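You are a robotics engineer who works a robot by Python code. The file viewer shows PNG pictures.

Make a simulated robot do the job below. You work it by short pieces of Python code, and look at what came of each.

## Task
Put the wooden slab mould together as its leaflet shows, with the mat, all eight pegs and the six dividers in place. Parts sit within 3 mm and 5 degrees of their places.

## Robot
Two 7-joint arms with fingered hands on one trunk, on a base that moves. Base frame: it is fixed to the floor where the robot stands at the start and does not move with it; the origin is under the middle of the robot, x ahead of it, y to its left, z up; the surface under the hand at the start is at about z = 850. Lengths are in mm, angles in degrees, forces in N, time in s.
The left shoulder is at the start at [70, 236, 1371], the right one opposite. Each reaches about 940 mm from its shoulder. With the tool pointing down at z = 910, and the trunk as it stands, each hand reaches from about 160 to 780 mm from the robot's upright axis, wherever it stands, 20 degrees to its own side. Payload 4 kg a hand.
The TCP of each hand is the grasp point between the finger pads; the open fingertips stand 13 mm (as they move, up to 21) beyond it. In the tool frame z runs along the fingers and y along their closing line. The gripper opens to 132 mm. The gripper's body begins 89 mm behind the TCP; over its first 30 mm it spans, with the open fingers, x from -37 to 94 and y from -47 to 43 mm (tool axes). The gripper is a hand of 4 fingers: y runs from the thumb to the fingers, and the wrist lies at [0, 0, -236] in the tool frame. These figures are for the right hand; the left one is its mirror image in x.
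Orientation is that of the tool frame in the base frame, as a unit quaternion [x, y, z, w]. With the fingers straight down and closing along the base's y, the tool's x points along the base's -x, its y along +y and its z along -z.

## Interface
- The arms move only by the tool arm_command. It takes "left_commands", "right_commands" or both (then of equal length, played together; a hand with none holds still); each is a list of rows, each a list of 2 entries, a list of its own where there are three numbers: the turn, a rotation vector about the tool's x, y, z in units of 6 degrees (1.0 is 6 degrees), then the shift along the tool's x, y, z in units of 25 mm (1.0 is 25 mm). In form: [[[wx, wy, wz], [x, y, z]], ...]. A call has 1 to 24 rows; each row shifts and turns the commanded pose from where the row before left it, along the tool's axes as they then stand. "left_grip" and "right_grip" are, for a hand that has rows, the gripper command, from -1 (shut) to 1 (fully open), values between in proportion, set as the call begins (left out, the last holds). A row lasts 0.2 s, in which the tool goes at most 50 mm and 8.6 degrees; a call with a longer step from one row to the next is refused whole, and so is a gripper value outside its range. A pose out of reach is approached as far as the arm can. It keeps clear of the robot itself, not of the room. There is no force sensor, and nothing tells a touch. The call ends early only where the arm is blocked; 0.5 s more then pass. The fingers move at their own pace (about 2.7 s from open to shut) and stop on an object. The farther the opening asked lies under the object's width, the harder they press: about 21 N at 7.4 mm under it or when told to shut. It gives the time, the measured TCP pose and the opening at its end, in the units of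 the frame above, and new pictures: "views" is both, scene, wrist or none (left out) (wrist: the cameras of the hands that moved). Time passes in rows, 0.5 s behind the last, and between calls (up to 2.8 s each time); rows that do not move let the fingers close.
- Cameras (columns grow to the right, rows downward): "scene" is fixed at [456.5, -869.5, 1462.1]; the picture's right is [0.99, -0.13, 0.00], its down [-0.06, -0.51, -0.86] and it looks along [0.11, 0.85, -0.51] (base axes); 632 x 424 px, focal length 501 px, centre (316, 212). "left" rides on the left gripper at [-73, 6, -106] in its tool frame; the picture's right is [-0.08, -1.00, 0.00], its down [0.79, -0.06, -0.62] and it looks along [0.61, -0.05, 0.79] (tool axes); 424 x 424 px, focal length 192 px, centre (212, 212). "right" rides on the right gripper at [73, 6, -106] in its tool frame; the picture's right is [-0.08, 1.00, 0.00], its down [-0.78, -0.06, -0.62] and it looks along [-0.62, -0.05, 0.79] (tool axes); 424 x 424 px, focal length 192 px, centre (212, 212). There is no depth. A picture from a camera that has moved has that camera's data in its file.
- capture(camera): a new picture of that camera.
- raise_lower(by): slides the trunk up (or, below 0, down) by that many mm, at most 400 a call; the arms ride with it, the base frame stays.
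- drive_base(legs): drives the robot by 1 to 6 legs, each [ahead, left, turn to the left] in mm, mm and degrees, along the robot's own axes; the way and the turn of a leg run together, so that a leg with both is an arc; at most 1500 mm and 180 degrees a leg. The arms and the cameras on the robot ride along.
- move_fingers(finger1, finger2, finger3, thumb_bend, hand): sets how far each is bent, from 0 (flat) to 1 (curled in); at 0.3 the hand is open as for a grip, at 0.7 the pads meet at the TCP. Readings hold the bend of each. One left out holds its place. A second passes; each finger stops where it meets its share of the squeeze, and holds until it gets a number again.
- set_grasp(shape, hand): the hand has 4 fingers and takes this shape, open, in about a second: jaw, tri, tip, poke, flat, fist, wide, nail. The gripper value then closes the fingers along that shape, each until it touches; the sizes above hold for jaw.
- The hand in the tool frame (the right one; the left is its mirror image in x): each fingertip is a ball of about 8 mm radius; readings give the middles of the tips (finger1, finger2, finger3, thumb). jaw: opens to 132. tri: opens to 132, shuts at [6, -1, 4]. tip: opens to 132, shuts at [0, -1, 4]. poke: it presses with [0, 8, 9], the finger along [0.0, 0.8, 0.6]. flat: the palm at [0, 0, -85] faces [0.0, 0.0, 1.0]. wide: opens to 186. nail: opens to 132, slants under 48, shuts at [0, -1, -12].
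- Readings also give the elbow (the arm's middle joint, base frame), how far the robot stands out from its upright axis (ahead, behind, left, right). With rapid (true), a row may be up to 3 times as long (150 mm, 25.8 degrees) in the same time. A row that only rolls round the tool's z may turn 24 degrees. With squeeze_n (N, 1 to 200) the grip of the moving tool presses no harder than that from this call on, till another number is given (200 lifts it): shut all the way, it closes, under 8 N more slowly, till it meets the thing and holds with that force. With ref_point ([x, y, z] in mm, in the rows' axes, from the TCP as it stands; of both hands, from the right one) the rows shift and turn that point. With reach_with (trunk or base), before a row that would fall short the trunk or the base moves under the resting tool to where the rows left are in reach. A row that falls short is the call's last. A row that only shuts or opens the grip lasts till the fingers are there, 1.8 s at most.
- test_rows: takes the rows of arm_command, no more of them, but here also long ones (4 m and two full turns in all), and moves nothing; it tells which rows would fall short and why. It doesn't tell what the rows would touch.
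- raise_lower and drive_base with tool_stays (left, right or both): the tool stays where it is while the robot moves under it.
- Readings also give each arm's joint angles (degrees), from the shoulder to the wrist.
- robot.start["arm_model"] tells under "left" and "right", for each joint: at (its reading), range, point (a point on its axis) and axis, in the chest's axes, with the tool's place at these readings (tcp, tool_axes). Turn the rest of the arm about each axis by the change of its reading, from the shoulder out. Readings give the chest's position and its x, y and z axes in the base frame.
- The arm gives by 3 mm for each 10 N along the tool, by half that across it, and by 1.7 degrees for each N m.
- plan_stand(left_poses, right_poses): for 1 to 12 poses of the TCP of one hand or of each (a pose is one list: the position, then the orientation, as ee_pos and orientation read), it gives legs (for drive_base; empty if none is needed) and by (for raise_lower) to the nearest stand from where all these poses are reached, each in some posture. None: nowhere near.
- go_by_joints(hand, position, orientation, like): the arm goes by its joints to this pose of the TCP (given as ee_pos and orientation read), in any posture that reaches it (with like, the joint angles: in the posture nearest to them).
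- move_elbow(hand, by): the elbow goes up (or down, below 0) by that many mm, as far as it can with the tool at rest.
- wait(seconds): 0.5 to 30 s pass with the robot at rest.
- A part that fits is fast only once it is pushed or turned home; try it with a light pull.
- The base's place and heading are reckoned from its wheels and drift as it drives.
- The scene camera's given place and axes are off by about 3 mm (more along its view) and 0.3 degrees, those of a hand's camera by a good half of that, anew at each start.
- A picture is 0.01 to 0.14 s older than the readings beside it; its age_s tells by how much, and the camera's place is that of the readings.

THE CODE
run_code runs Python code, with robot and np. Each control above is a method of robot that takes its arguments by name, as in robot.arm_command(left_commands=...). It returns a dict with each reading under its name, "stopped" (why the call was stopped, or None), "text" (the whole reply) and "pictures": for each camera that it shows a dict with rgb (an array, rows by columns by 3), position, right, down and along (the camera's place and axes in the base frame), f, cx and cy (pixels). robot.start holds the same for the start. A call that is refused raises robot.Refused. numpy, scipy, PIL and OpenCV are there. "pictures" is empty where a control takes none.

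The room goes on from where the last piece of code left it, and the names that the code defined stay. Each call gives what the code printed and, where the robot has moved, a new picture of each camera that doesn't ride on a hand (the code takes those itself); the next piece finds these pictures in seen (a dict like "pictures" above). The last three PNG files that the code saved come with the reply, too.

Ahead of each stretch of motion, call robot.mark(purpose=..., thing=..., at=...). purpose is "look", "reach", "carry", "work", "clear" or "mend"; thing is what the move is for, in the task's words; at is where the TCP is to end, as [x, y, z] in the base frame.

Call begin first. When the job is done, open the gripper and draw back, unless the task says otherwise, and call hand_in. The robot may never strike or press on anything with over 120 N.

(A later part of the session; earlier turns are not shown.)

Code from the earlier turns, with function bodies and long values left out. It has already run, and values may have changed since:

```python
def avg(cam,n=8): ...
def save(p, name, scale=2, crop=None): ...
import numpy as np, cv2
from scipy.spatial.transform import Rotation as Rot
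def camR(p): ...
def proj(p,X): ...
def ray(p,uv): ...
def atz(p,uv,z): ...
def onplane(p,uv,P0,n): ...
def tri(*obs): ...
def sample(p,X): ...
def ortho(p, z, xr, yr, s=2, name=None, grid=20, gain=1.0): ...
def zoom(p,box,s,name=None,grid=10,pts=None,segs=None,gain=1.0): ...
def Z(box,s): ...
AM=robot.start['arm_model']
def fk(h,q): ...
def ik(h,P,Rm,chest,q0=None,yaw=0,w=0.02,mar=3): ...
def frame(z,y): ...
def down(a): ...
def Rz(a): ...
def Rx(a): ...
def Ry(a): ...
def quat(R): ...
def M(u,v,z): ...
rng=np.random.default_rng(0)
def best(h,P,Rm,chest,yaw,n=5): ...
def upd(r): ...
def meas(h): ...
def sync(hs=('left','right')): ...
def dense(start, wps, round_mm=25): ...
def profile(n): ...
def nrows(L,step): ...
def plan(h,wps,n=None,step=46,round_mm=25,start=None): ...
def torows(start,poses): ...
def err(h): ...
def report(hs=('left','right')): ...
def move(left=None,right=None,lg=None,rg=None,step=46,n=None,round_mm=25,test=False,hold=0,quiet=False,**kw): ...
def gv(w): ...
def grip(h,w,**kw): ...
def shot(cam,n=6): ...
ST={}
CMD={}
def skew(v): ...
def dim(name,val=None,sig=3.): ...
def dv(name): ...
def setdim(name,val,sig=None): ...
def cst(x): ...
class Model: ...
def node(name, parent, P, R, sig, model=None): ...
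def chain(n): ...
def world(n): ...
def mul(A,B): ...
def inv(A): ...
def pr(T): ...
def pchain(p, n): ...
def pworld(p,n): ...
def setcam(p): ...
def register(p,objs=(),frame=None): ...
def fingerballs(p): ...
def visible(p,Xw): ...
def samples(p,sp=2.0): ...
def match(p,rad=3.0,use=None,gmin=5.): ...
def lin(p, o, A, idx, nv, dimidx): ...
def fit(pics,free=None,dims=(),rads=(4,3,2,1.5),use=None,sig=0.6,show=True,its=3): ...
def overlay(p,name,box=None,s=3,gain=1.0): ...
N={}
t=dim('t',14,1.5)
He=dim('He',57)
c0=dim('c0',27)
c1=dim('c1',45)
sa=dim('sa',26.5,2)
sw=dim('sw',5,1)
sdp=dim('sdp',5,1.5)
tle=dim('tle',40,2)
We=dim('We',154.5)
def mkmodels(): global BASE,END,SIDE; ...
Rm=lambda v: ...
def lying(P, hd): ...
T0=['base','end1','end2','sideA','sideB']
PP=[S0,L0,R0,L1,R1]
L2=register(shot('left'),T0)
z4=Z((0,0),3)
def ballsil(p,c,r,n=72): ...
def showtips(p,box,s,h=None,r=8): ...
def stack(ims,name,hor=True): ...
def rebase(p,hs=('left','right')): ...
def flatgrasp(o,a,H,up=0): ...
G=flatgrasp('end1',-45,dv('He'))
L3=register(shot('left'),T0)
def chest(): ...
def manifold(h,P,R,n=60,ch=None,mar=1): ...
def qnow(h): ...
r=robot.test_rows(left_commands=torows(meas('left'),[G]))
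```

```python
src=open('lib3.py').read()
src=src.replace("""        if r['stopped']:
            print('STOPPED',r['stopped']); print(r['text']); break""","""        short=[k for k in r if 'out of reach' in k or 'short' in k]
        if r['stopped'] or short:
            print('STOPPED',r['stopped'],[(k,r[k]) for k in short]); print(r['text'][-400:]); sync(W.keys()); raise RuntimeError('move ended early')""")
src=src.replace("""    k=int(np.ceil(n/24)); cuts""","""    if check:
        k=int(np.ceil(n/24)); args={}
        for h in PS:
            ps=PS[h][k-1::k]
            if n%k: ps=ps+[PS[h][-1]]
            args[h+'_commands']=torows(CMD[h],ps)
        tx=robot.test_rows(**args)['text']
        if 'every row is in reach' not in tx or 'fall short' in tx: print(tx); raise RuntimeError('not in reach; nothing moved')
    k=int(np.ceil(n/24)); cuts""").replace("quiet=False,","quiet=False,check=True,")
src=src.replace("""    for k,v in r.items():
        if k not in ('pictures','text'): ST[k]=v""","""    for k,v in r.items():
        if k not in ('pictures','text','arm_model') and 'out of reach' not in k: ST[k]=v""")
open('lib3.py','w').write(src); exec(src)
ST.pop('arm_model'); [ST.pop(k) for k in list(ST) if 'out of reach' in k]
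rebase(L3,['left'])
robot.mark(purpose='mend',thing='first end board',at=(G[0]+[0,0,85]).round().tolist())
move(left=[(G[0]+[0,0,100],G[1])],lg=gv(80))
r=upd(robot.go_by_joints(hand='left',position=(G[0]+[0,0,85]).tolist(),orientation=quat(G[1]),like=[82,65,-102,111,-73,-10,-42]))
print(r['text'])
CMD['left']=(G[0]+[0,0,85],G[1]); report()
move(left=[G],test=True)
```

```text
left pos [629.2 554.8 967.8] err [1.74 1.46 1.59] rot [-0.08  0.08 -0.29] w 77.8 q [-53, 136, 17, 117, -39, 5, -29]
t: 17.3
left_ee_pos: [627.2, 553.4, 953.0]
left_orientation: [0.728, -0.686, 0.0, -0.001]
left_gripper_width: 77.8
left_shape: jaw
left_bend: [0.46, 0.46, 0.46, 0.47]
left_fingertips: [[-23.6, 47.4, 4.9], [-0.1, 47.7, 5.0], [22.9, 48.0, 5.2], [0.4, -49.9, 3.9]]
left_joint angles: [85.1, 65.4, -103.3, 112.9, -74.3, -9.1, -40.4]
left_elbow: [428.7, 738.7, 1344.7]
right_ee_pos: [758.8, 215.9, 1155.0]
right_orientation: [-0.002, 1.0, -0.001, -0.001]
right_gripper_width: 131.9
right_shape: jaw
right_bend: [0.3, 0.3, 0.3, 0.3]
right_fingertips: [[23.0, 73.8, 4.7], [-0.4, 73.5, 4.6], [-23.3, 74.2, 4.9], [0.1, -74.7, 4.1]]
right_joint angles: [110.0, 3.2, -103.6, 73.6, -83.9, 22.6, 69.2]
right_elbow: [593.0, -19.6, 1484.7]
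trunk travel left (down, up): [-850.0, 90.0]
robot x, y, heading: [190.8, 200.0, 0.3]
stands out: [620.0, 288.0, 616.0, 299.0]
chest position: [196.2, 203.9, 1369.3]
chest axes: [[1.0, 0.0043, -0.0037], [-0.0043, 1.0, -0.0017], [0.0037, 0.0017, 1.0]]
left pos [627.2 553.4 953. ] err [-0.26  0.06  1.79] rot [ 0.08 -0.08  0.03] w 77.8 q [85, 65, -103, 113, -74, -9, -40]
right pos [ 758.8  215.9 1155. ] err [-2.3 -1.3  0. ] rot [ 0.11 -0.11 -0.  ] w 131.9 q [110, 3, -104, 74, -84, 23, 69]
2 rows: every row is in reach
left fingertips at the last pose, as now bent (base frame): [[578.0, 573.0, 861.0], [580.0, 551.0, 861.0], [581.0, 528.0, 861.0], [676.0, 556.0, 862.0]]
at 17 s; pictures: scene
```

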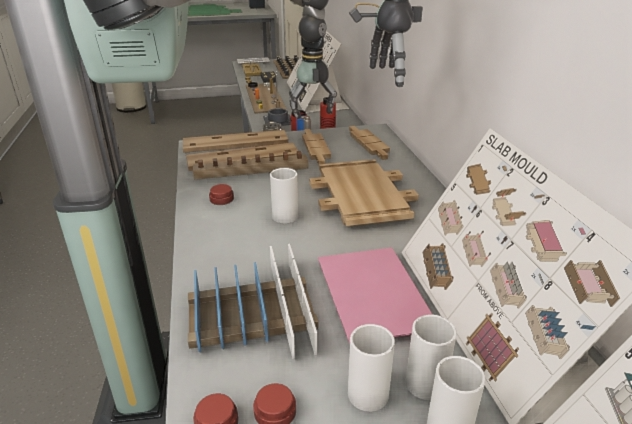

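```python
L4=register(shot('left'),T0); PP+=[L3,L4]
fit(PP,dims='all',rads=(3,2,1.5),show='obj'); print(N['table']['P'],N['cam_left']['P'],N['cam_right']['P'])
rebase(L4,['left']); print(CMD['left'][0])
def flatgrasp(o,a,H,up=0):
    return mul(world(o),(np.array([a,7.6+up,H/2+0.5]),frame([0,-1,0],[0,0,1])))
G=flatgrasp('end1',-45,dv('He'))
def standup(G,Pend,hd_end=274.5,lift=45,n=10):
    hd0=np.degrees(np.arctan2(G[1][1,1],G[1][0,1]))%360; w=[(G[0]+[0,0,lift],G[1])]
    for k in np.linspace(0,1,n+1)[1:]:
        P=(G[0]+[0,0,lift])*(1-k)+np.array(Pend)*k; P[2]=G[0][2]+lift+(Pend[2]-G[0][2]-lift)*min(1,k*1.5)
        w.append((P,Rz(hd0+(hd_end-hd0)*k)@Ry(-90*k)@down(0)))
    return w
HP=[595,400,1000]
w=standup(G,HP); print(w[-1][1])
ps=move(left=[G]+w,test=True)
q=qnow('left')
for P,R in ps['left'][::2]:
    q,e=ik('left',P,R,chest(),q); print(q.round(),round(e,1),(fk('left',q)[2][3]+chest()).round())
```

```text
pics [(0, 's', 495, 0.12), (2, 'l', 691, 0.1), (1, 'r', 455, 0.15), (5, 'l', 804, 0.12), (4, 'r', 735, 0.1), (6, 'l', 1308, 0.12), (7, 'l', 1128, 0.15), (8, 'l', 1225, 0.12)]
base           [706.66 201.24  -0.     4.53   0.    -0.  ] d [-0.84  0.82  0.   -0.    0.    0.01] sd [0.83 0.96 0.   0.   0.   0.11]
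end1           [659.64 510.19   7.   -86.63   0.    90.  ] d [-1.25  2.83  0.    0.    0.   -0.  ] sd [0.55 0.55 0.   0.   0.   0.1 ]
end2           [823.99 527.21   7.   -77.08   0.    90.  ] d [-0.25  2.92 -0.    0.   -0.    0.02] sd [0.67 0.64 0.   0.   0.   0.11]
sideA          [387.04 618.3    7.     5.09   0.    90.  ] d [-2.92  3.63 -0.    0.   -0.    0.05] sd [0.75 0.68 0.   0.   0.   0.11]
sideB          [407.31 501.83   7.     9.1   -0.    90.  ] d [-2.69  2.79  0.    0.   -0.    0.03] sd [0.73 0.67 0.   0.   0.   0.12]
W=157.54(0.36) t=14.24(0.07) tb=14.31(0.12) Lb=291.33(0.66) zt=26.14(0.16) Li=239.56(0.56) gw=16.12(0.20) gd=5.88(0.44) vt=54.89(0.17) tw=29.78(0.23) tl=40.76(0.22) h0=13.92(0.33) h1=28.62(0.24) hw=7.07(0.37) He=58.55(0.13) c0=26.86(0.08) c1=44.54(0.11) sa=27.03(0.09) sw=5.12(0.13) sdp=4.32(0.23) tle=40.97(0.10) We=157.56(0.33) Ls=314.11(0.66) Hs=79.33(0.17) ba=55.00(0.16) bw=31.68(0.24) b0=10.78(0.12) b1=27.41(0.14) ea=128.04(0.28) ew=16.92(0.10) e0=46.93(0.12) e1=66.73(0.17)
[ -0.     0.   851.14] [ -72.74    7.17 -105.44] [  74.92    6.89 -107.14]
[627.19 553.94 951.53]
[[ 1.    0.    0.08]
 [ 0.08 -0.   -1.  ]
 [ 0.    1.   -0.  ]]
20 rows: every row is in reach
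left fingertips at the last pose, as now bent (base frame): [[573.0, 393.0, 1048.0], [596.0, 395.0, 1048.0], [619.0, 397.0, 1048.0], [596.0, 395.0, 951.0]]
[  83.   65. -104.  110.  -71.  -10.  -42.] 0.0 [ 436.  738. 1341.]
[  79.   63. -106.  107.  -67.  -12.  -44.] 0.0 [ 443.  732. 1328.]
[  82.   57. -104.  100.  -76.    1.  -33.] 0.0 [ 472.  713. 1333.]
[  82.   53. -102.   92.  -81.   15.  -27.] 0.0 [ 491.  697. 1332.]
[  84.   51. -106.   85.  -81.   29.  -22.] 0.0 [ 500.  690. 1336.]
[  81.   52. -104.   80.  -81.   41.  -18.] 0.0 [ 494.  693. 1326.]
[ 75.  56. -99.  80. -77.  51. -11.] 0.0 [ 472.  709. 1310.]
[ 64.  62. -89.  84. -66.  57.   0.] 0.0 [ 432.  730. 1288.]
[ 44.  67. -75.  89. -45.  61.  15.] 0.0 [ 381.  746. 1261.]
[ 22.  68. -61.  93. -23.  62.  29.] 0.0 [ 335.  750. 1234.]
at 17 s; pictures: scene
```

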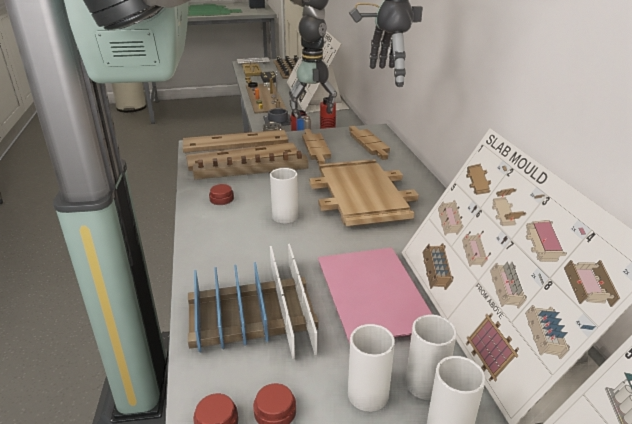

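```python
robot.mark(purpose='reach',thing='first end board',at=G[0].round().tolist())
move(left=[G],step=28)
grip('left',40)
print(ST['left_bend'])
L5=register(shot('left'),T0)
fit([L5],free=[L5['alias']['left']],rads=(4,2,1.5),use=['base','end2','sideA','sideB'])
node('end1L','left',*mul(inv(pworld(L5,'left')),world('end1')),[3,3,3,3,3,3],END)
L5['objs']=['base','end2','sideA','sideB','end1L']
fit([L5],free=['end1L'],rads=(4,2,1.5),use=['end1L'])
overlay(L5,'a.png')
```

```text
left pos [627.7 551.3 866. ] err [ 0.43 -2.06  0.26] rot [0.07 0.25 0.03] w 77.8 q [75, 61, -106, 104, -63, -14, -46]
left pos [627.5 551.4 865.8] err [ 0.23 -1.96  0.06] rot [-0.09  0.24  0.03] w 52.9 q [75, 61, -106, 104, -63, -14, -46]
  tips [[-22.8, 34.8, 4.7], [0.0, 34.9, 4.8], [23.2, 35.1, 5.2], [-0.6, -35.9, 3.5]]
[0.54, 0.54, 0.54, 0.54]
pics [(9, 'l', 592, 0.12)]
left@20.20     [627.72 552.57 865.5  -86.49   0.13 179.92] d [-0.04  0.69 -0.05  0.1  -0.05  0.05] sd [0.05 0.04 0.04 0.04 0.02 0.02]
pics [(9, 'l', 453, 0.15)]
end1L          [ 44.18 -29.32   6.97   0.06   0.06 -89.78] d [-0.09 -0.05 -0.26  0.15 -0.07 -0.08] sd [0.05 0.05 0.12 0.18 0.06 0.03]
at 20 s; pictures: scene, a.png
```

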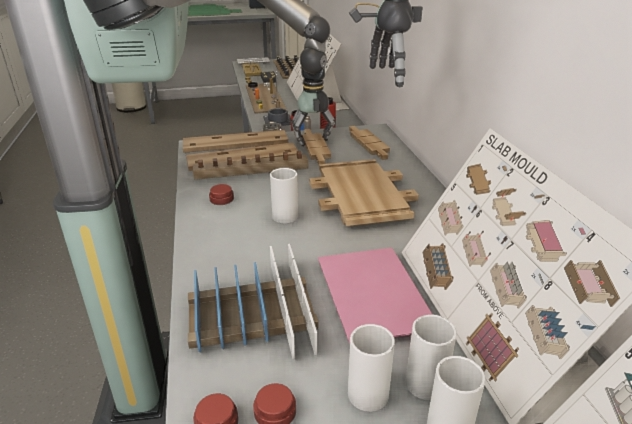

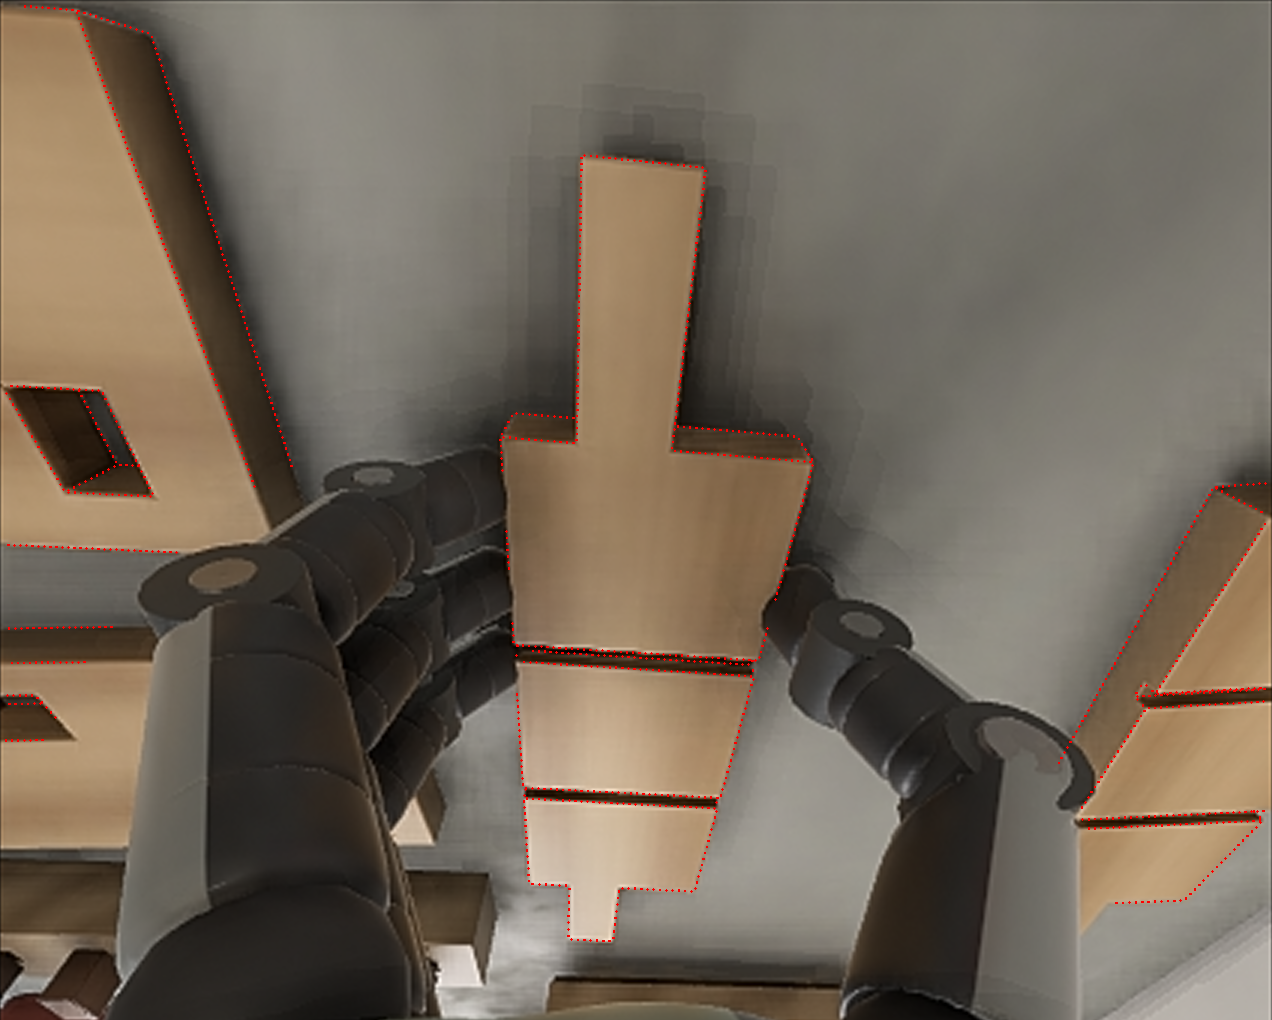

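```python
PP.append(L5)
w=standup(G,HP)
def topgrasp(T,a,H,depth=9,up=0,flip=False):
    # from above across the thickness; fingers on the +b side (or -b if flip); TCP 'depth' under the top edge
    s=-1 if flip else 1
    return mul(T,(np.array([a,0.7*s,H-depth+up]),frame([0,0,-1],[0,s,0])))
Tb=mul(w[-1],(N['end1L']['P'],N['end1L']['R'])); print(pr(Tb))
Gr=topgrasp(Tb,36,dv('He'),up=50); print(pr(Gr))
robot.mark(purpose='carry',thing='first end board',at=HP)
move(left=w,right=[(Gr[0]+[0,-25,35],Gr[1]),Gr],rg=gv(42),step=42)
print(ST['left_fingertips'],ST['right_fingertips'])
T1=['base','end2','sideA','sideB','end1L2']
node('end1L2','left',N['end1L']['P'],N['end1L']['R'],[3,3,3,4,4,4],END)
L6=register(shot('left'),T1); R6=register(shot('right'),T1); S6=register(shot('scene'),T1)
overlay(L6,'a.png'); overlay(R6,'b.png')
```

```text
[639.59 396.52 970.68   4.56  -0.06   0.22]
[ 675.36  399.69 1070.27 -175.44    0.06  179.78]
left pos [ 594.9  399.1 1000.4] err [-0.1 -0.9  0.4] rot [-0.25  0.15 -0.12] w 52.6 q [25, 69, -69, 95, -10, 62, 36]
right pos [ 675.2  399.9 1071.1] err [-0.16  0.21  0.83] rot [ 0.13 -0.18 -0.2 ] w 42.4 q [101, -23, -103, 59, -80, 17, 78]
[[-23.6, 34.2, 4.0], [-0.8, 34.5, 5.1], [23.3, 33.9, 5.9], [-0.6, -35.9, 3.5]] [[23.5, 28.3, 5.4], [0.6, 28.2, 5.0], [-22.6, 29.0, 5.1], [-0.9, -29.9, 2.6]]
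at 26 s; pictures: scene, a.png, b.png
```

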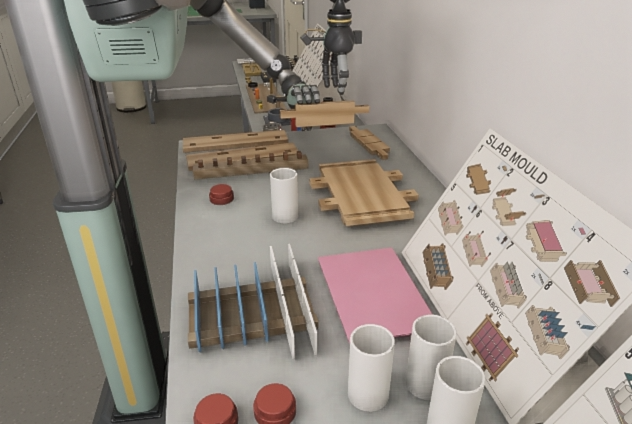

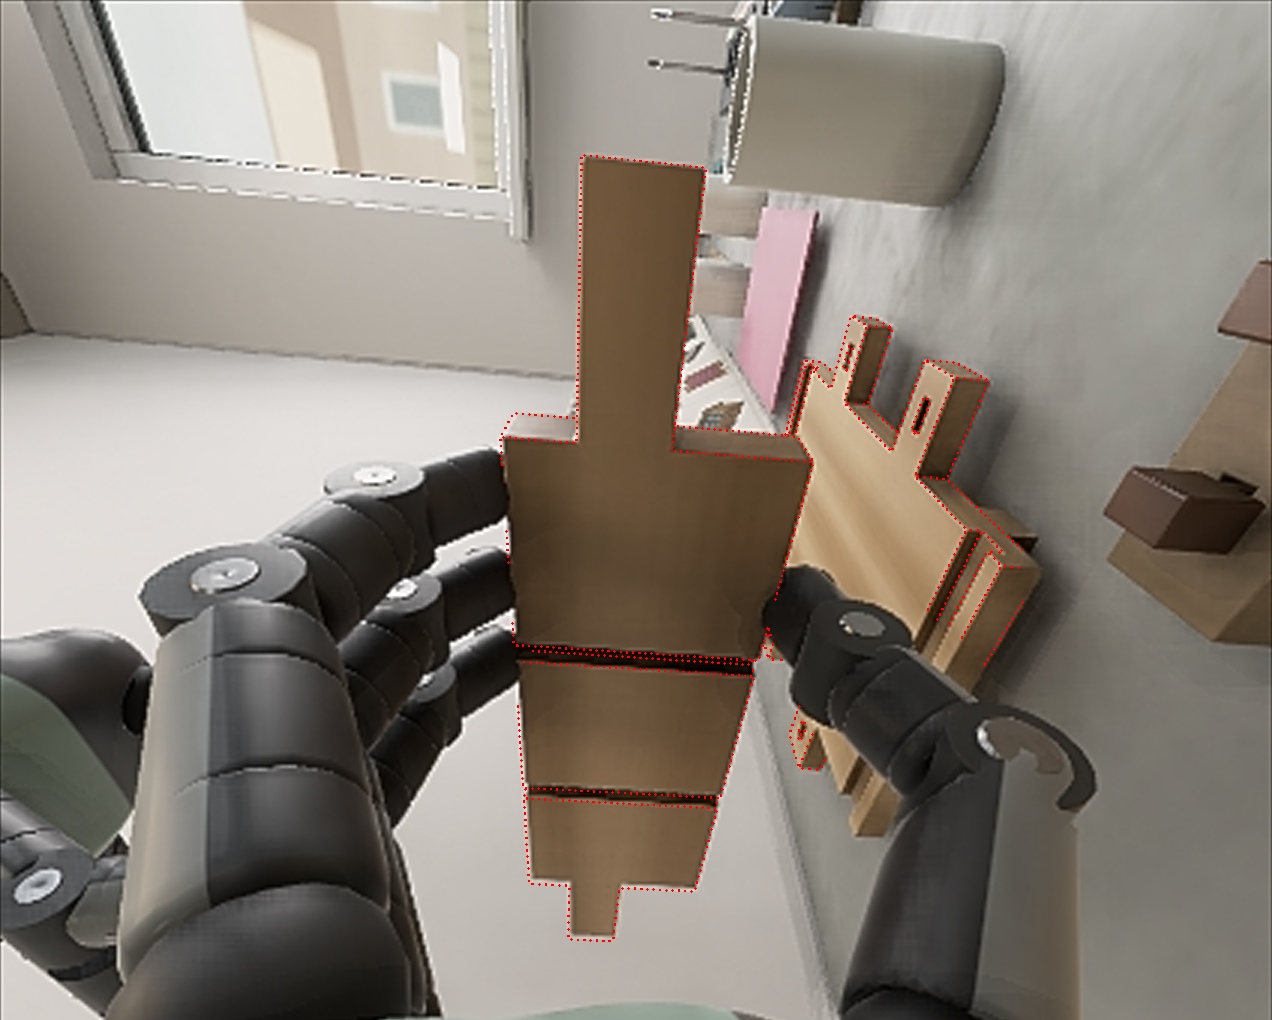

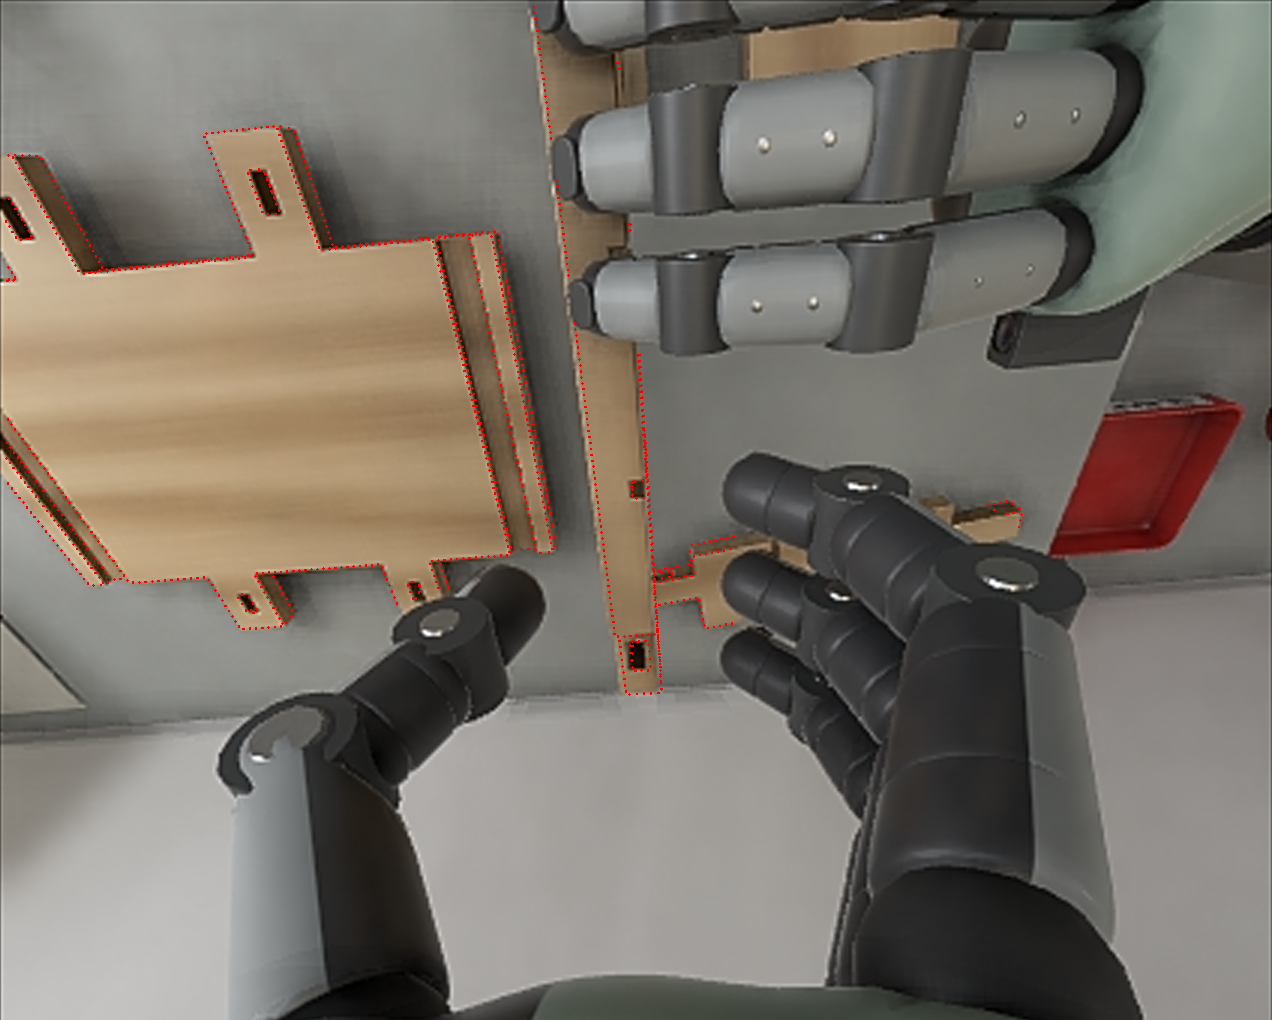

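```python
fit([L6,R6,S6],free=['end1L2',L6['alias']['left'],L6['alias']['right']],rads=(4,2,1.5))
PP+=[L6,R6,S6]
fit(PP,dims='all',rads=(1.5,1.5))
rebase(R6)
Tb=pworld(R6,'end1L2'); Gr=topgrasp(Tb,36,dv('He'),depth=10); print(pr(Tb),pr(Gr))
def endpose(s,up=0):
    # s=-1: the end toward -y (slots face +v); s=+1: the other
    return mul(world('base'),(np.array([0,s*(dv('Li')+dv('gw'))/2,dv('zt')-dv('gd')+up]),np.eye(3) if s<0 else Rz(180)))
Gp=topgrasp(endpose(-1),36,dv('He'),depth=10); print(pr(Gp))
ps=move(right=[Gr,(Gp[0]+[0,0,50],Gp[1]),Gp],test=True)
for q,el,m in manifold('right',*Gr,n=25): print(q.round(),el.round(),round(m))
```

```text
pics [(10, 'l', 712, 0.13), (11, 'r', 706, 0.11), (12, 's', 509, 0.12)]
end1L2         [ 44.16 -29.8    7.74  -0.07  -0.27 -89.21] d [-0.02 -0.48  0.77  0.57 -0.33 -0.13] sd [0.04 0.05 0.12 0.18 0.05 0.03]
left@25.50     [595.4  398.68 999.76   4.41   0.16  89.85] d [-0.   -0.67  0.17  0.03 -0.09  0.03] sd [0.19 0.16 0.19 0.05 0.06 0.05]
right@25.50    [ 674.73  399.44 1073.11 -175.59    0.15  179.73] d [ 0.05 -0.63  0.29  0.    0.07 -0.  ] sd [0.23 0.15 0.21 0.04 0.05 0.03]
pics [(0, 's', 527, 0.13), (2, 'l', 691, 0.1), (1, 'r', 460, 0.15), (5, 'l', 805, 0.12), (4, 'r', 735, 0.1), (6, 'l', 1314, 0.13), (7, 'l', 1132, 0.14), (8, 'l', 1227, 0.13), (9, 'l', 1047, 0.13), (10, 'l', 712, 0.12), (11, 'r', 689, 0.09), (12, 's', 538, 0.12)]
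base           [706.32 201.16  -0.     4.49   0.    -0.  ] d [-1.18  0.74  0.   -0.    0.   -0.03] sd [0.57 0.75 0.   0.   0.   0.07]
table          [ -0.     0.   850.88   0.     0.     0.  ] d [-0.    0.   -7.12  0.    0.    0.  ] sd [0.   0.   0.69 0.   0.   0.  ]
end1           [659.56 510.2    7.   -86.69   0.    90.  ] d [-1.34  2.83  0.    0.    0.   -0.07] sd [0.42 0.43 0.   0.   0.   0.07]
end2           [823.82 527.04   7.   -77.12   0.    90.  ] d [-0.42  2.75 -0.    0.   -0.   -0.02] sd [0.57 0.48 0.   0.   0.   0.08]
sideA          [387.24 618.65   7.     5.01  -0.    90.  ] d [-2.72  3.99 -0.    0.   -0.   -0.03] sd [0.58 0.54 0.   0.   0.   0.08]
sideB          [407.36 502.15   7.     9.02  -0.    90.  ] d [-2.65  3.1   0.    0.   -0.   -0.05] sd [0.54 0.53 0.   0.   0.   0.09]
cam_scene      [ 456.57 -869.42 1459.56   -7.23    0.14 -120.91] d [ 0.07  0.08 -2.54 -0.21  0.17  0.  ] sd [1.76 2.09 1.48 0.05 0.04 0.08]
old            [-0.39 -1.07 -0.    0.   -0.    0.  ] d [-0.39 -1.07 -0.    0.   -0.    0.  ] sd [0.94 1.12 0.   0.   0.   0.08]
cam_left       [ -72.93    7.09 -105.08  -94.47   -0.01  -38.03] d [ 0.47  1.29  0.42  0.02 -0.13 -0.05] sd [0.42 0.45 0.58 0.05 0.05 0.07]
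left@0.00      [ 371.35  419.55 1134.39 -179.95    0.02 -179.9 ] d [-0.05  0.26 -0.22  0.06 -0.02  0.03] sd [0.64 0.62 0.46 0.09 0.09 0.08]
cam_right      [  74.96    6.72 -107.23   94.47    0.09  -38.11] d [ 1.56  0.92 -1.73 -0.05  0.05  0.05] sd [0.67 0.74 0.78 0.07 0.08 0.08]
right@0.00     [ 568.58   12.83 1154.97  179.92   -0.08 -179.94] d [ 0.03 -0.29  0.18  0.01 -0.03 -0.01] sd [0.63 0.61 0.54 0.08 0.09 0.08]
left@2.50      [ 561.15  623.11 1133.38 -179.72   -0.06 -179.78] d [ 0.37  0.17  0.43 -0.09 -0.07 -0.03] sd [0.59 0.52 0.46 0.08 0.07 0.05]
right@2.50     [ 760.63  217.37 1155.18 -179.83   -0.26 -179.8 ] d [-0.33  0.76 -0.06  0.01  0.01 -0.01] sd [0.54 0.52 0.45 0.07 0.08 0.07]
left@6.70      [ 627.18  550.17  932.2   -86.53   -0.1  -179.88] d [-0.21 -0.38  0.17 -0.08  0.03  0.03] sd [0.33 0.33 0.3  0.05 0.05 0.05]
left@9.50      [626.64 553.44 884.58 -86.53  -0.05 179.94] d [ 0.38 -0.68 -0.01 -0.05 -0.04  0.03] sd [0.33 0.33 0.32 0.05 0.05 0.05]
left@17.30     [ 627.24  553.82  951.52  -86.6     0.15 -179.94] d [-0.08  0.09 -0.26  0.    0.07 -0.04] sd [0.33 0.33 0.3  0.05 0.05 0.05]
end1L          [ 43.99 -29.23   7.27   0.11   0.03 -89.72] d [-0.28  0.04  0.05  0.2  -0.1  -0.02] sd [0.41 0.44 0.62 0.18 0.08 0.08]
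left@20.20     [627.76 552.4  865.57 -86.5    0.13 179.92] d [-0.01  0.52  0.02  0.09 -0.04  0.04] sd [0.33 0.33 0.34 0.06 0.05 0.05]
end1L2         [ 43.99 -29.71   8.05  -0.02  -0.28 -89.2 ] d [-0.19 -0.39  1.09  0.58 -0.34 -0.07] sd [0.41 0.44 0.62 0.19 0.07 0.08]
left@25.50     [595.37 399.1  999.48   4.38   0.22  89.84] d [-0.04 -0.25 -0.1   0.01 -0.03  0.  ] sd [0.52 0.56 0.55 0.06 0.08 0.08]
right@25.50    [ 674.65  399.8  1072.91 -175.59    0.19  179.73] d [-0.03 -0.26  0.09 -0.    0.03 -0.01] sd [0.51 0.5  0.48 0.07 0.08 0.07]
W=157.60(0.30) t=14.27(0.05) tb=14.32(0.09) Lb=291.48(0.54) zt=26.17(0.14) Li=239.71(0.46) gw=16.20(0.13) gd=5.98(0.20) vt=54.97(0.12) tw=29.74(0.14) tl=40.76(0.14) h0=13.88(0.22) h1=28.53(0.19) hw=6.88(0.23) He=58.44(0.11) c0=26.82(0.06) c1=44.45(0.09) sa=27.00(0.06) sw=5.14(0.09) sdp=4.27(0.19) tle=40.99(0.08) We=157.53(0.28) Ls=314.01(0.57) Hs=79.33(0.14) ba=55.01(0.15) bw=31.71(0.22) b0=10.78(0.11) b1=27.48(0.13) ea=128.03(0.25) ew=16.94(0.08) e0=46.93(0.10) e1=66.76(0.14)
[639.74 394.34 969.63   4.1    0.24   0.64] [ 675.83  397.08 1017.92 -175.9    -0.24  179.36]
[ 752.17   77.12  919.51 -175.51   -0.   -180.  ]
11 rows: every row is in reach
right fingertips at the last pose, as now bent (base frame): [[726.0, 103.0, 913.0], [749.0, 104.0, 913.0], [772.0, 106.0, 913.0], [754.0, 46.0, 915.0]]
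at 26 s; pictures: scene
```

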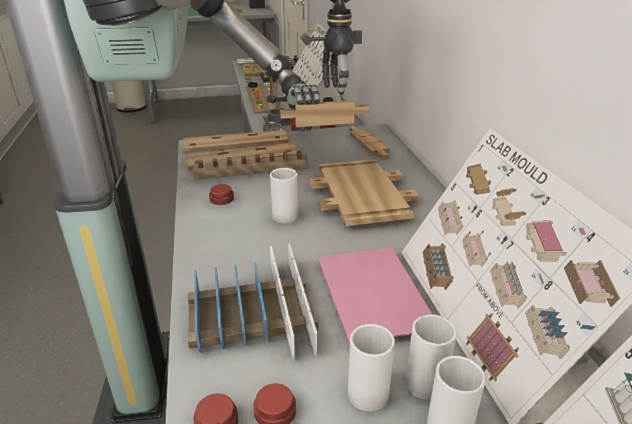

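```python
robot.mark(purpose='reach',thing='first end board',at=Gr[0].round().tolist())
move(right=[Gr],step=25)
grip('right',0)
T2=['base','end2','sideA','sideB','end1R']
robot.mark(purpose='clear',thing='first end board',at=CMD['left'][0].round().tolist())
grip('left',80)
node('end1R','right',*mul(inv(Gr),Tb),[3,3,3,4,4,4],END)
L7=register(shot('left'),T2); R7=register(shot('right'),T2); S7=register(shot('scene'),T2)
fit([L7,R7],free=[L7['alias']['left'],L7['alias']['right']],rads=(4,2),use=['base','end2'],show=False)
fit([L7,R7,S7],free=['end1R',L7['alias']['left'],L7['alias']['right']],rads=(5,3,2,1.5))
overlay(L7,'a.png'); overlay(R7,'b.png')
```

```text
right pos [ 673.4  395.7 1018.5] err [-2.43 -1.38  0.58] rot [ 0.17 -0.14  0.26] w 42.4 q [98, -23, -110, 60, -72, 17, 80]
right pos [ 674.4  395.8 1018.2] err [-1.43 -1.28  0.28] rot [ 0.28 -0.02  0.26] w 12.4 q [98, -22, -110, 61, -72, 17, 81]
  tips [[23.0, 12.1, 5.4], [0.1, 11.2, 4.9], [-22.7, 10.9, 4.2], [-0.2, -15.7, 3.1]]
left pos [ 594.8  399.5 1000.5] err [-0.57  0.4   1.02] rot [-0.07 -0.22 -0.  ] w 78.8 q [25, 69, -69, 95, -9, 62, 36]
  tips [[-22.8, 47.7, 4.8], [0.3, 46.7, 5.1], [22.5, 47.2, 5.8], [-0.6, -49.0, 3.4]]
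pics [(13, 'l', 653, 0.14), (14, 'r', 757, 0.15), (15, 's', 527, 0.13)]
end1R          [  33.86   -0.7    49.11 -178.85    0.63 -179.91] d [-2.14  0.    0.67 -0.09 -0.63  1.15] sd [0.12 0.12 0.16 0.13 0.06 0.03]
left@31.20     [595.58 399.86 999.87   4.3    0.21  89.81] d [ 0.24  0.17  0.15 -0.01  0.09 -0.07] sd [0.18 0.16 0.18 0.05 0.05 0.05]
right@31.20    [ 673.67  395.35 1018.97 -175.61   -0.03  179.21] d [-0.73 -0.47 -0.57  0.04 -0.07  0.04] sd [0.17 0.12 0.14 0.03 0.05 0.03]
at 31 s; pictures: scene, a.png, b.png
```

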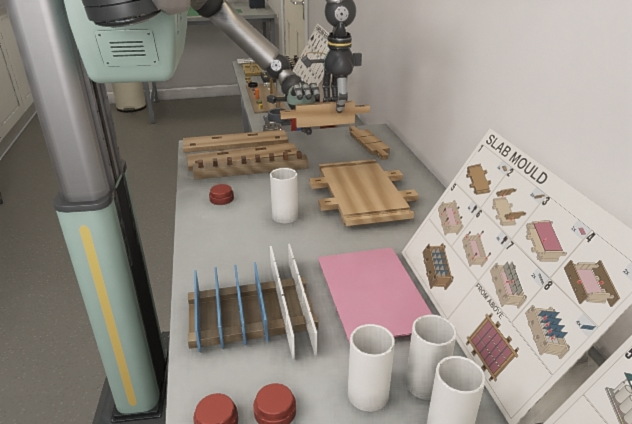

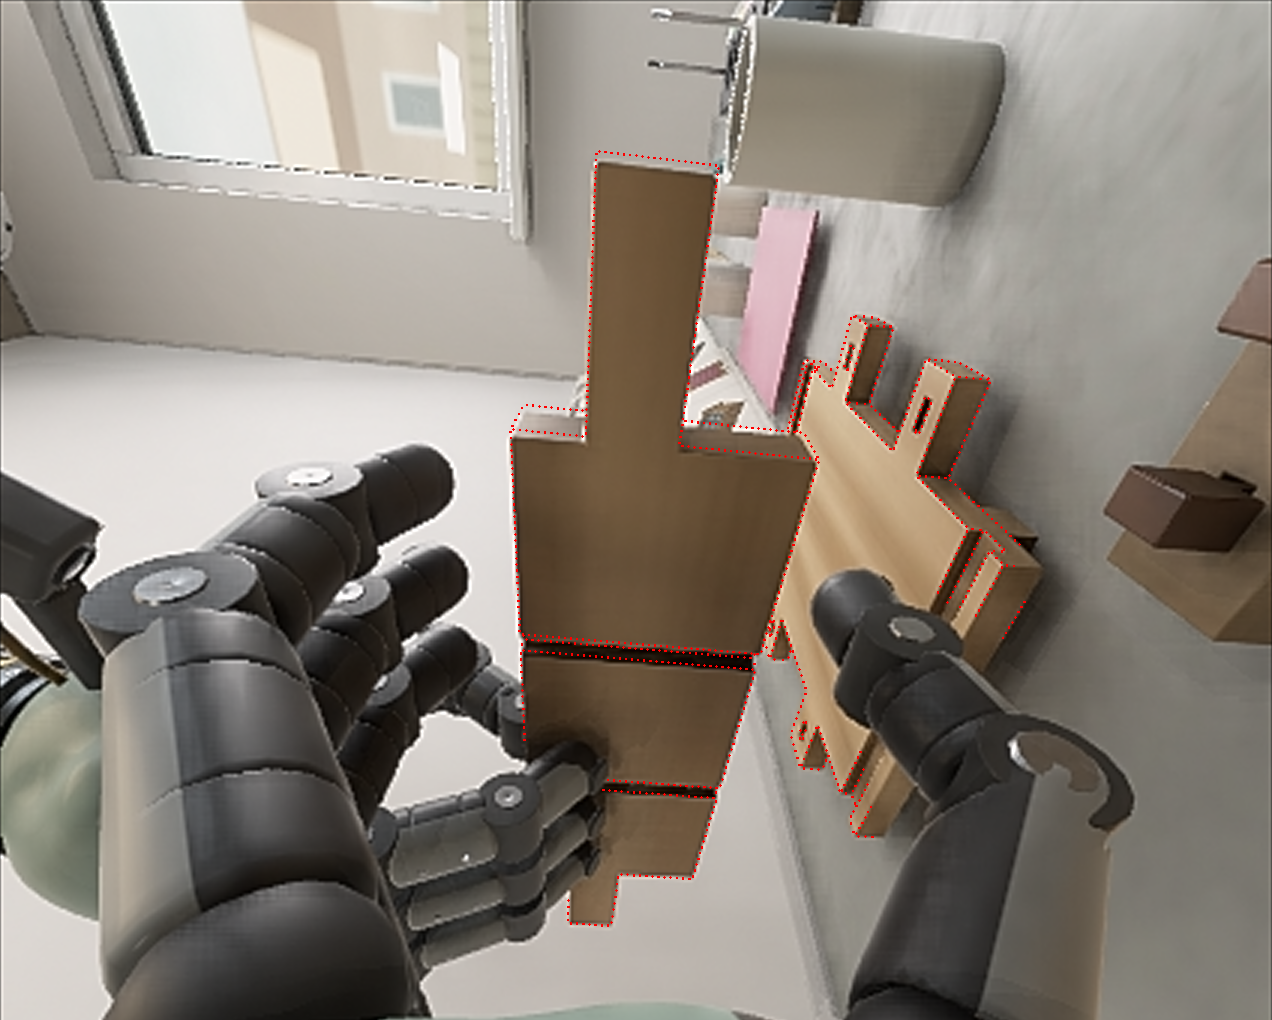

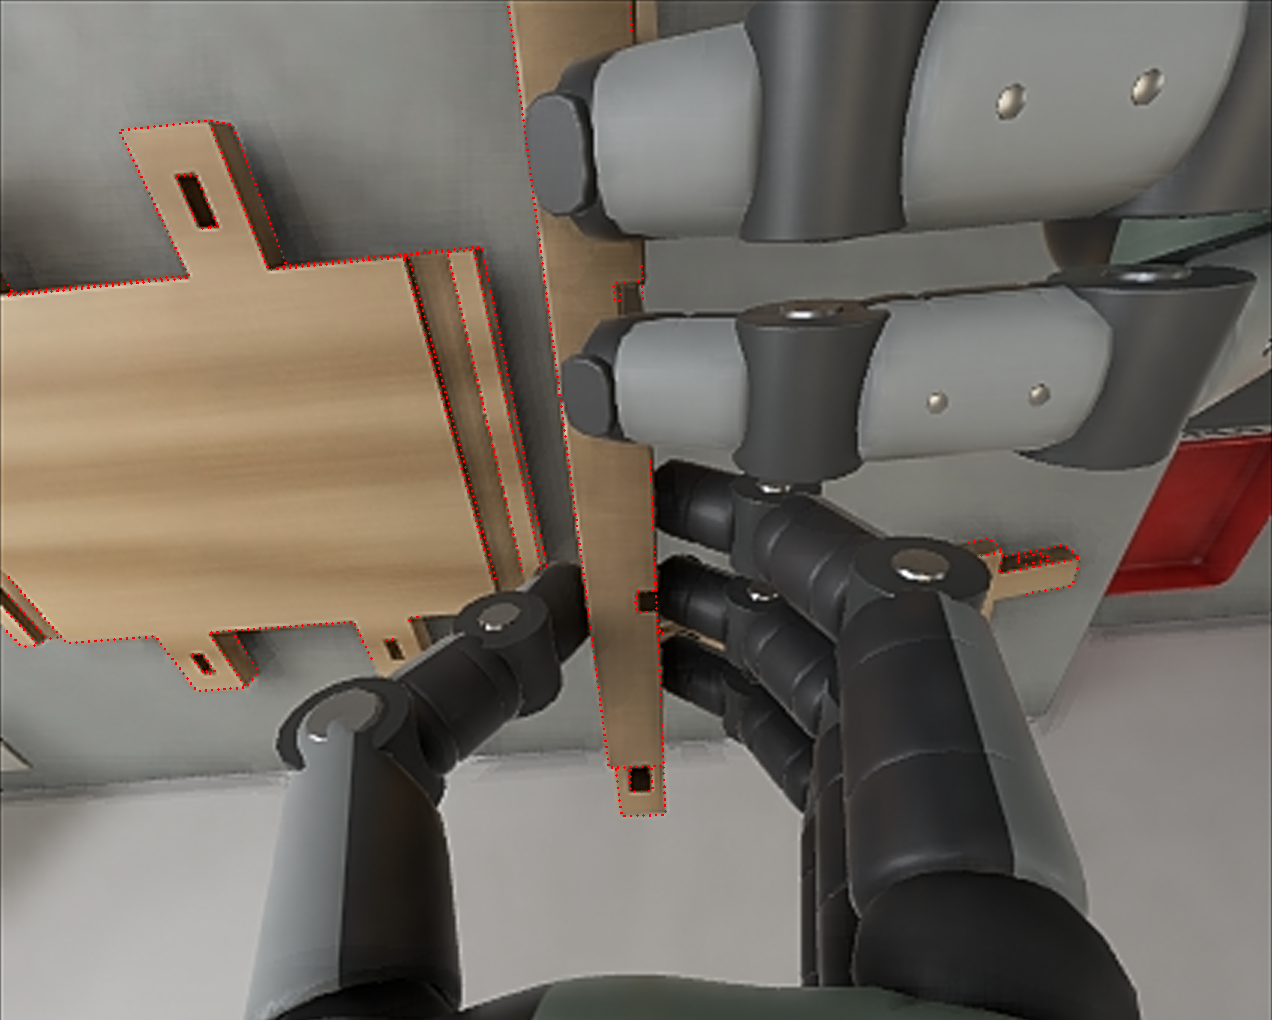

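```python
L7['pts']=[('end1R',(-We/2-tle,t/2,c1),z4(597,162)),('end1R',(-We/2-tle,t/2,c0),z4(716,176)),('end1R',(-We/2,t/2,He),z4(513,436)),('end1R',(-We/2,t/2,0),z4(816,461)),('end1R',(We/2+tle,t/2,c1),z4(569,922)),('end1R',(We/2,t/2,0),z4(692,876))]
R7['pts']=[('end1R',(We/2,-t/2,He),z4(610,766)),('end1R',(We/2,t/2,He),z4(661,766)),('end1R',(sa,t/2-sdp,He),z4(638,601)),('end1R',(-sa-sw/2,t/2-sdp,He),z4(615,283))]
fit([L7,R7],free=['end1R'],rads=(0,),show=False)
fit([L7,R7,S7],free=['end1R',L7['alias']['left'],L7['alias']['right']],rads=(2.5,2,1.5))
stack([overlay(L7,None,(150,30,360,330),4),overlay(R7,None,(30,0,260,300),4)],'a.png')
```

```text
pics [(13, 'l', 737, 0.12), (14, 'r', 700, 0.13), (15, 's', 526, 0.12)]
end1R          [  33.63   -2.01   49.4  -178.88    0.73  178.82] d [-2.37 -1.31  0.95  1.18 -0.72  1.13] sd [0.11 0.19 0.16 0.18 0.06 0.03]
left@31.20     [595.16 399.41 999.72   4.43   0.13  89.83] d [-0.19 -0.28  0.    0.01  0.01  0.06] sd [0.17 0.16 0.17 0.04 0.05 0.05]
right@31.20    [ 674.16  395.58 1019.06 -175.67   -0.15  179.24] d [-0.24 -0.24 -0.48  0.    0.05 -0.01] sd [0.16 0.11 0.14 0.03 0.05 0.03]
at 31 s; pictures: a.png
```

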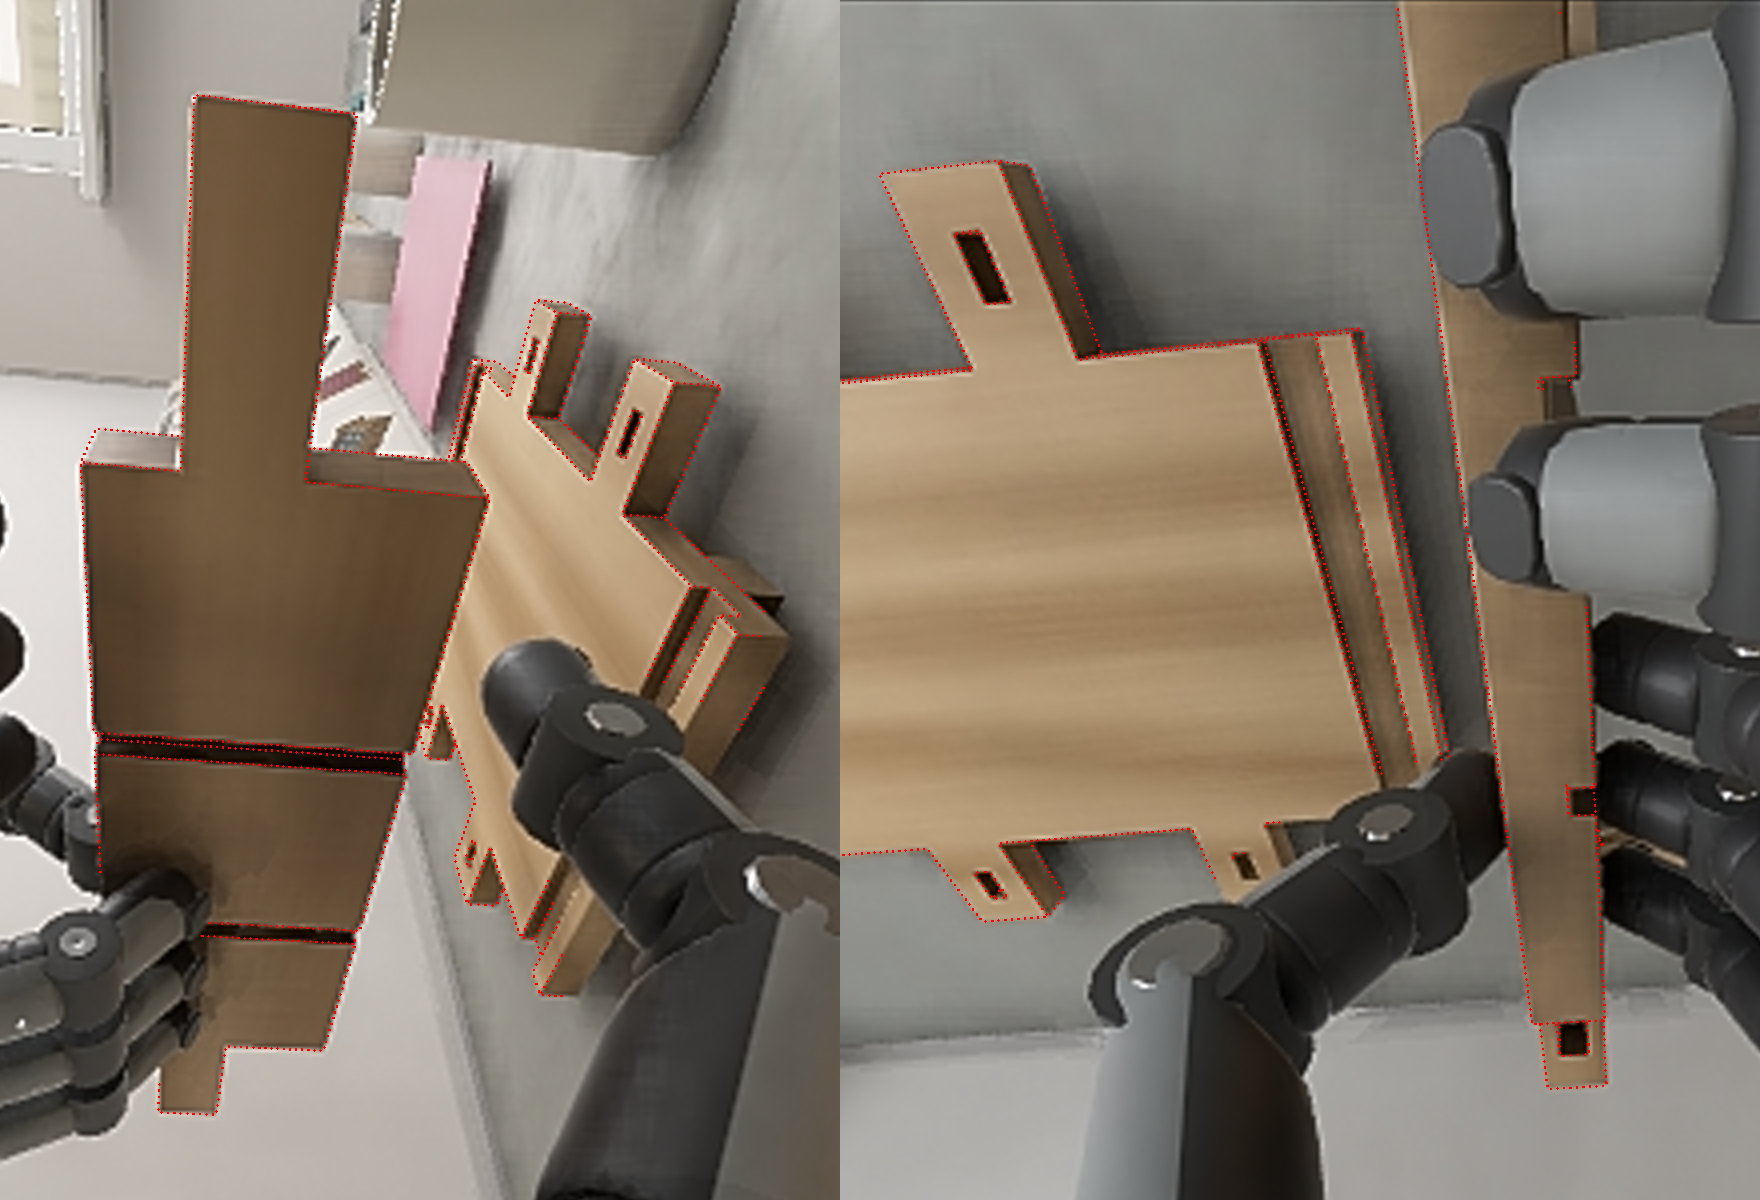

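```python
rebase(R7)
def T(n): return N[n]['P'],N[n]['R']
def tcp_for(Tobj,held): return mul(Tobj,inv(T(held)))
def laydown(start,Gend,back=30,n=10):
    P0=start[0]-start[1][:,2]*back; hd0=np.degrees(np.arctan2(start[1][1,2],start[1][0,2]))%360
    hd1=np.degrees(np.arctan2(Gend[1][1,1],Gend[1][0,1]))%360; w=[(P0,start[1])]
    for k in np.linspace(0,1,n+1)[1:]:
        P=P0*(1-k)+Gend[0]*k; P[2]=P0[2]+(Gend[0][2]-P0[2])*k**2
        w.append((P,Rz(hd0+(hd1-hd0)*k)@Ry(-90*(1-k))@down(0)))
    w[-1]=Gend
    return w
G=flatgrasp('end2',-45,dv('He'),60); wl=laydown(CMD['left'],G)
Gp=tcp_for(endpose(-1,11),'end1R'); print(pr(Gp))
wr=[(CMD['right'][0]+[0,-40,0],CMD['right'][1]),(Gp[0]+[0,0,35],Gp[1]),Gp]
robot.mark(purpose='carry',thing='first end board',at=tcp_for(endpose(-1),'end1R')[0].round().tolist())
move(left=wl,right=wr,step=44)
L8=register(shot('left'),T2); R8=register(shot('right'),T2); S8=register(shot('scene'),T2)
fit([L8,R8],free=[L8['alias']['left'],L8['alias']['right']],rads=(4,2),use=['base','end2','sideA','sideB'],show=False)
fit([L8,R8,S8],free=['end1R',L8['alias']['left'],L8['alias']['right']],rads=(3,2,1.5))
def rel(p,o,Tt): 
    D=mul(inv(Tt),pworld(p,o)); return np.r_[D[0],np.degrees(Rot.from_matrix(D[1]).as_rotvec())]
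print('rel',rel(R8,'end1R',endpose(-1)))
overlay(L8,'a.png'); overlay(R8,'b.png')
```

```text
[ 750.32   77.94  931.07 -174.37   -0.71  178.81]
left pos [785.  562.2 924.1] err [ 0.18 -2.08 -1.38] rot [0.07 0.09 0.19] w 79.2 q [94, 40, -125, 74, -60, 11, -41]
right pos [750.7  78.  928.3] err [ 0.38  0.06 -2.77] rot [-0.24 -0.09 -0.23] w 12.2 q [93, 21, -120, 85, -61, 6, 60]
pics [(16, 'l', 406, 0.12), (17, 'r', 511, 0.15), (18, 's', 394, 0.16)]
end1R          [  34.09   -3.13   48.72 -179.06    0.12  177.64] d [-1.91 -2.43  0.27  2.36 -0.1   0.94] sd [0.16 0.54 0.19 0.55 0.12 0.04]
left@36.00     [785.1  562.11 924.74 -76.9    0.14 179.92] d [-0.08 -0.92 -0.18 -0.04 -0.03  0.06] sd [0.1  0.08 0.18 0.06 0.09 0.03]
right@36.00    [ 749.82   78.05  928.93 -174.6    -0.62  179.04] d [-0.69  0.44 -0.13  0.05 -0.01  0.01] sd [0.27 0.13 0.23 0.07 0.09 0.06]
rel [-0.85 -1.05  9.48 -1.41  0.51 -0.02]
at 36 s; pictures: scene, a.png, b.png
```

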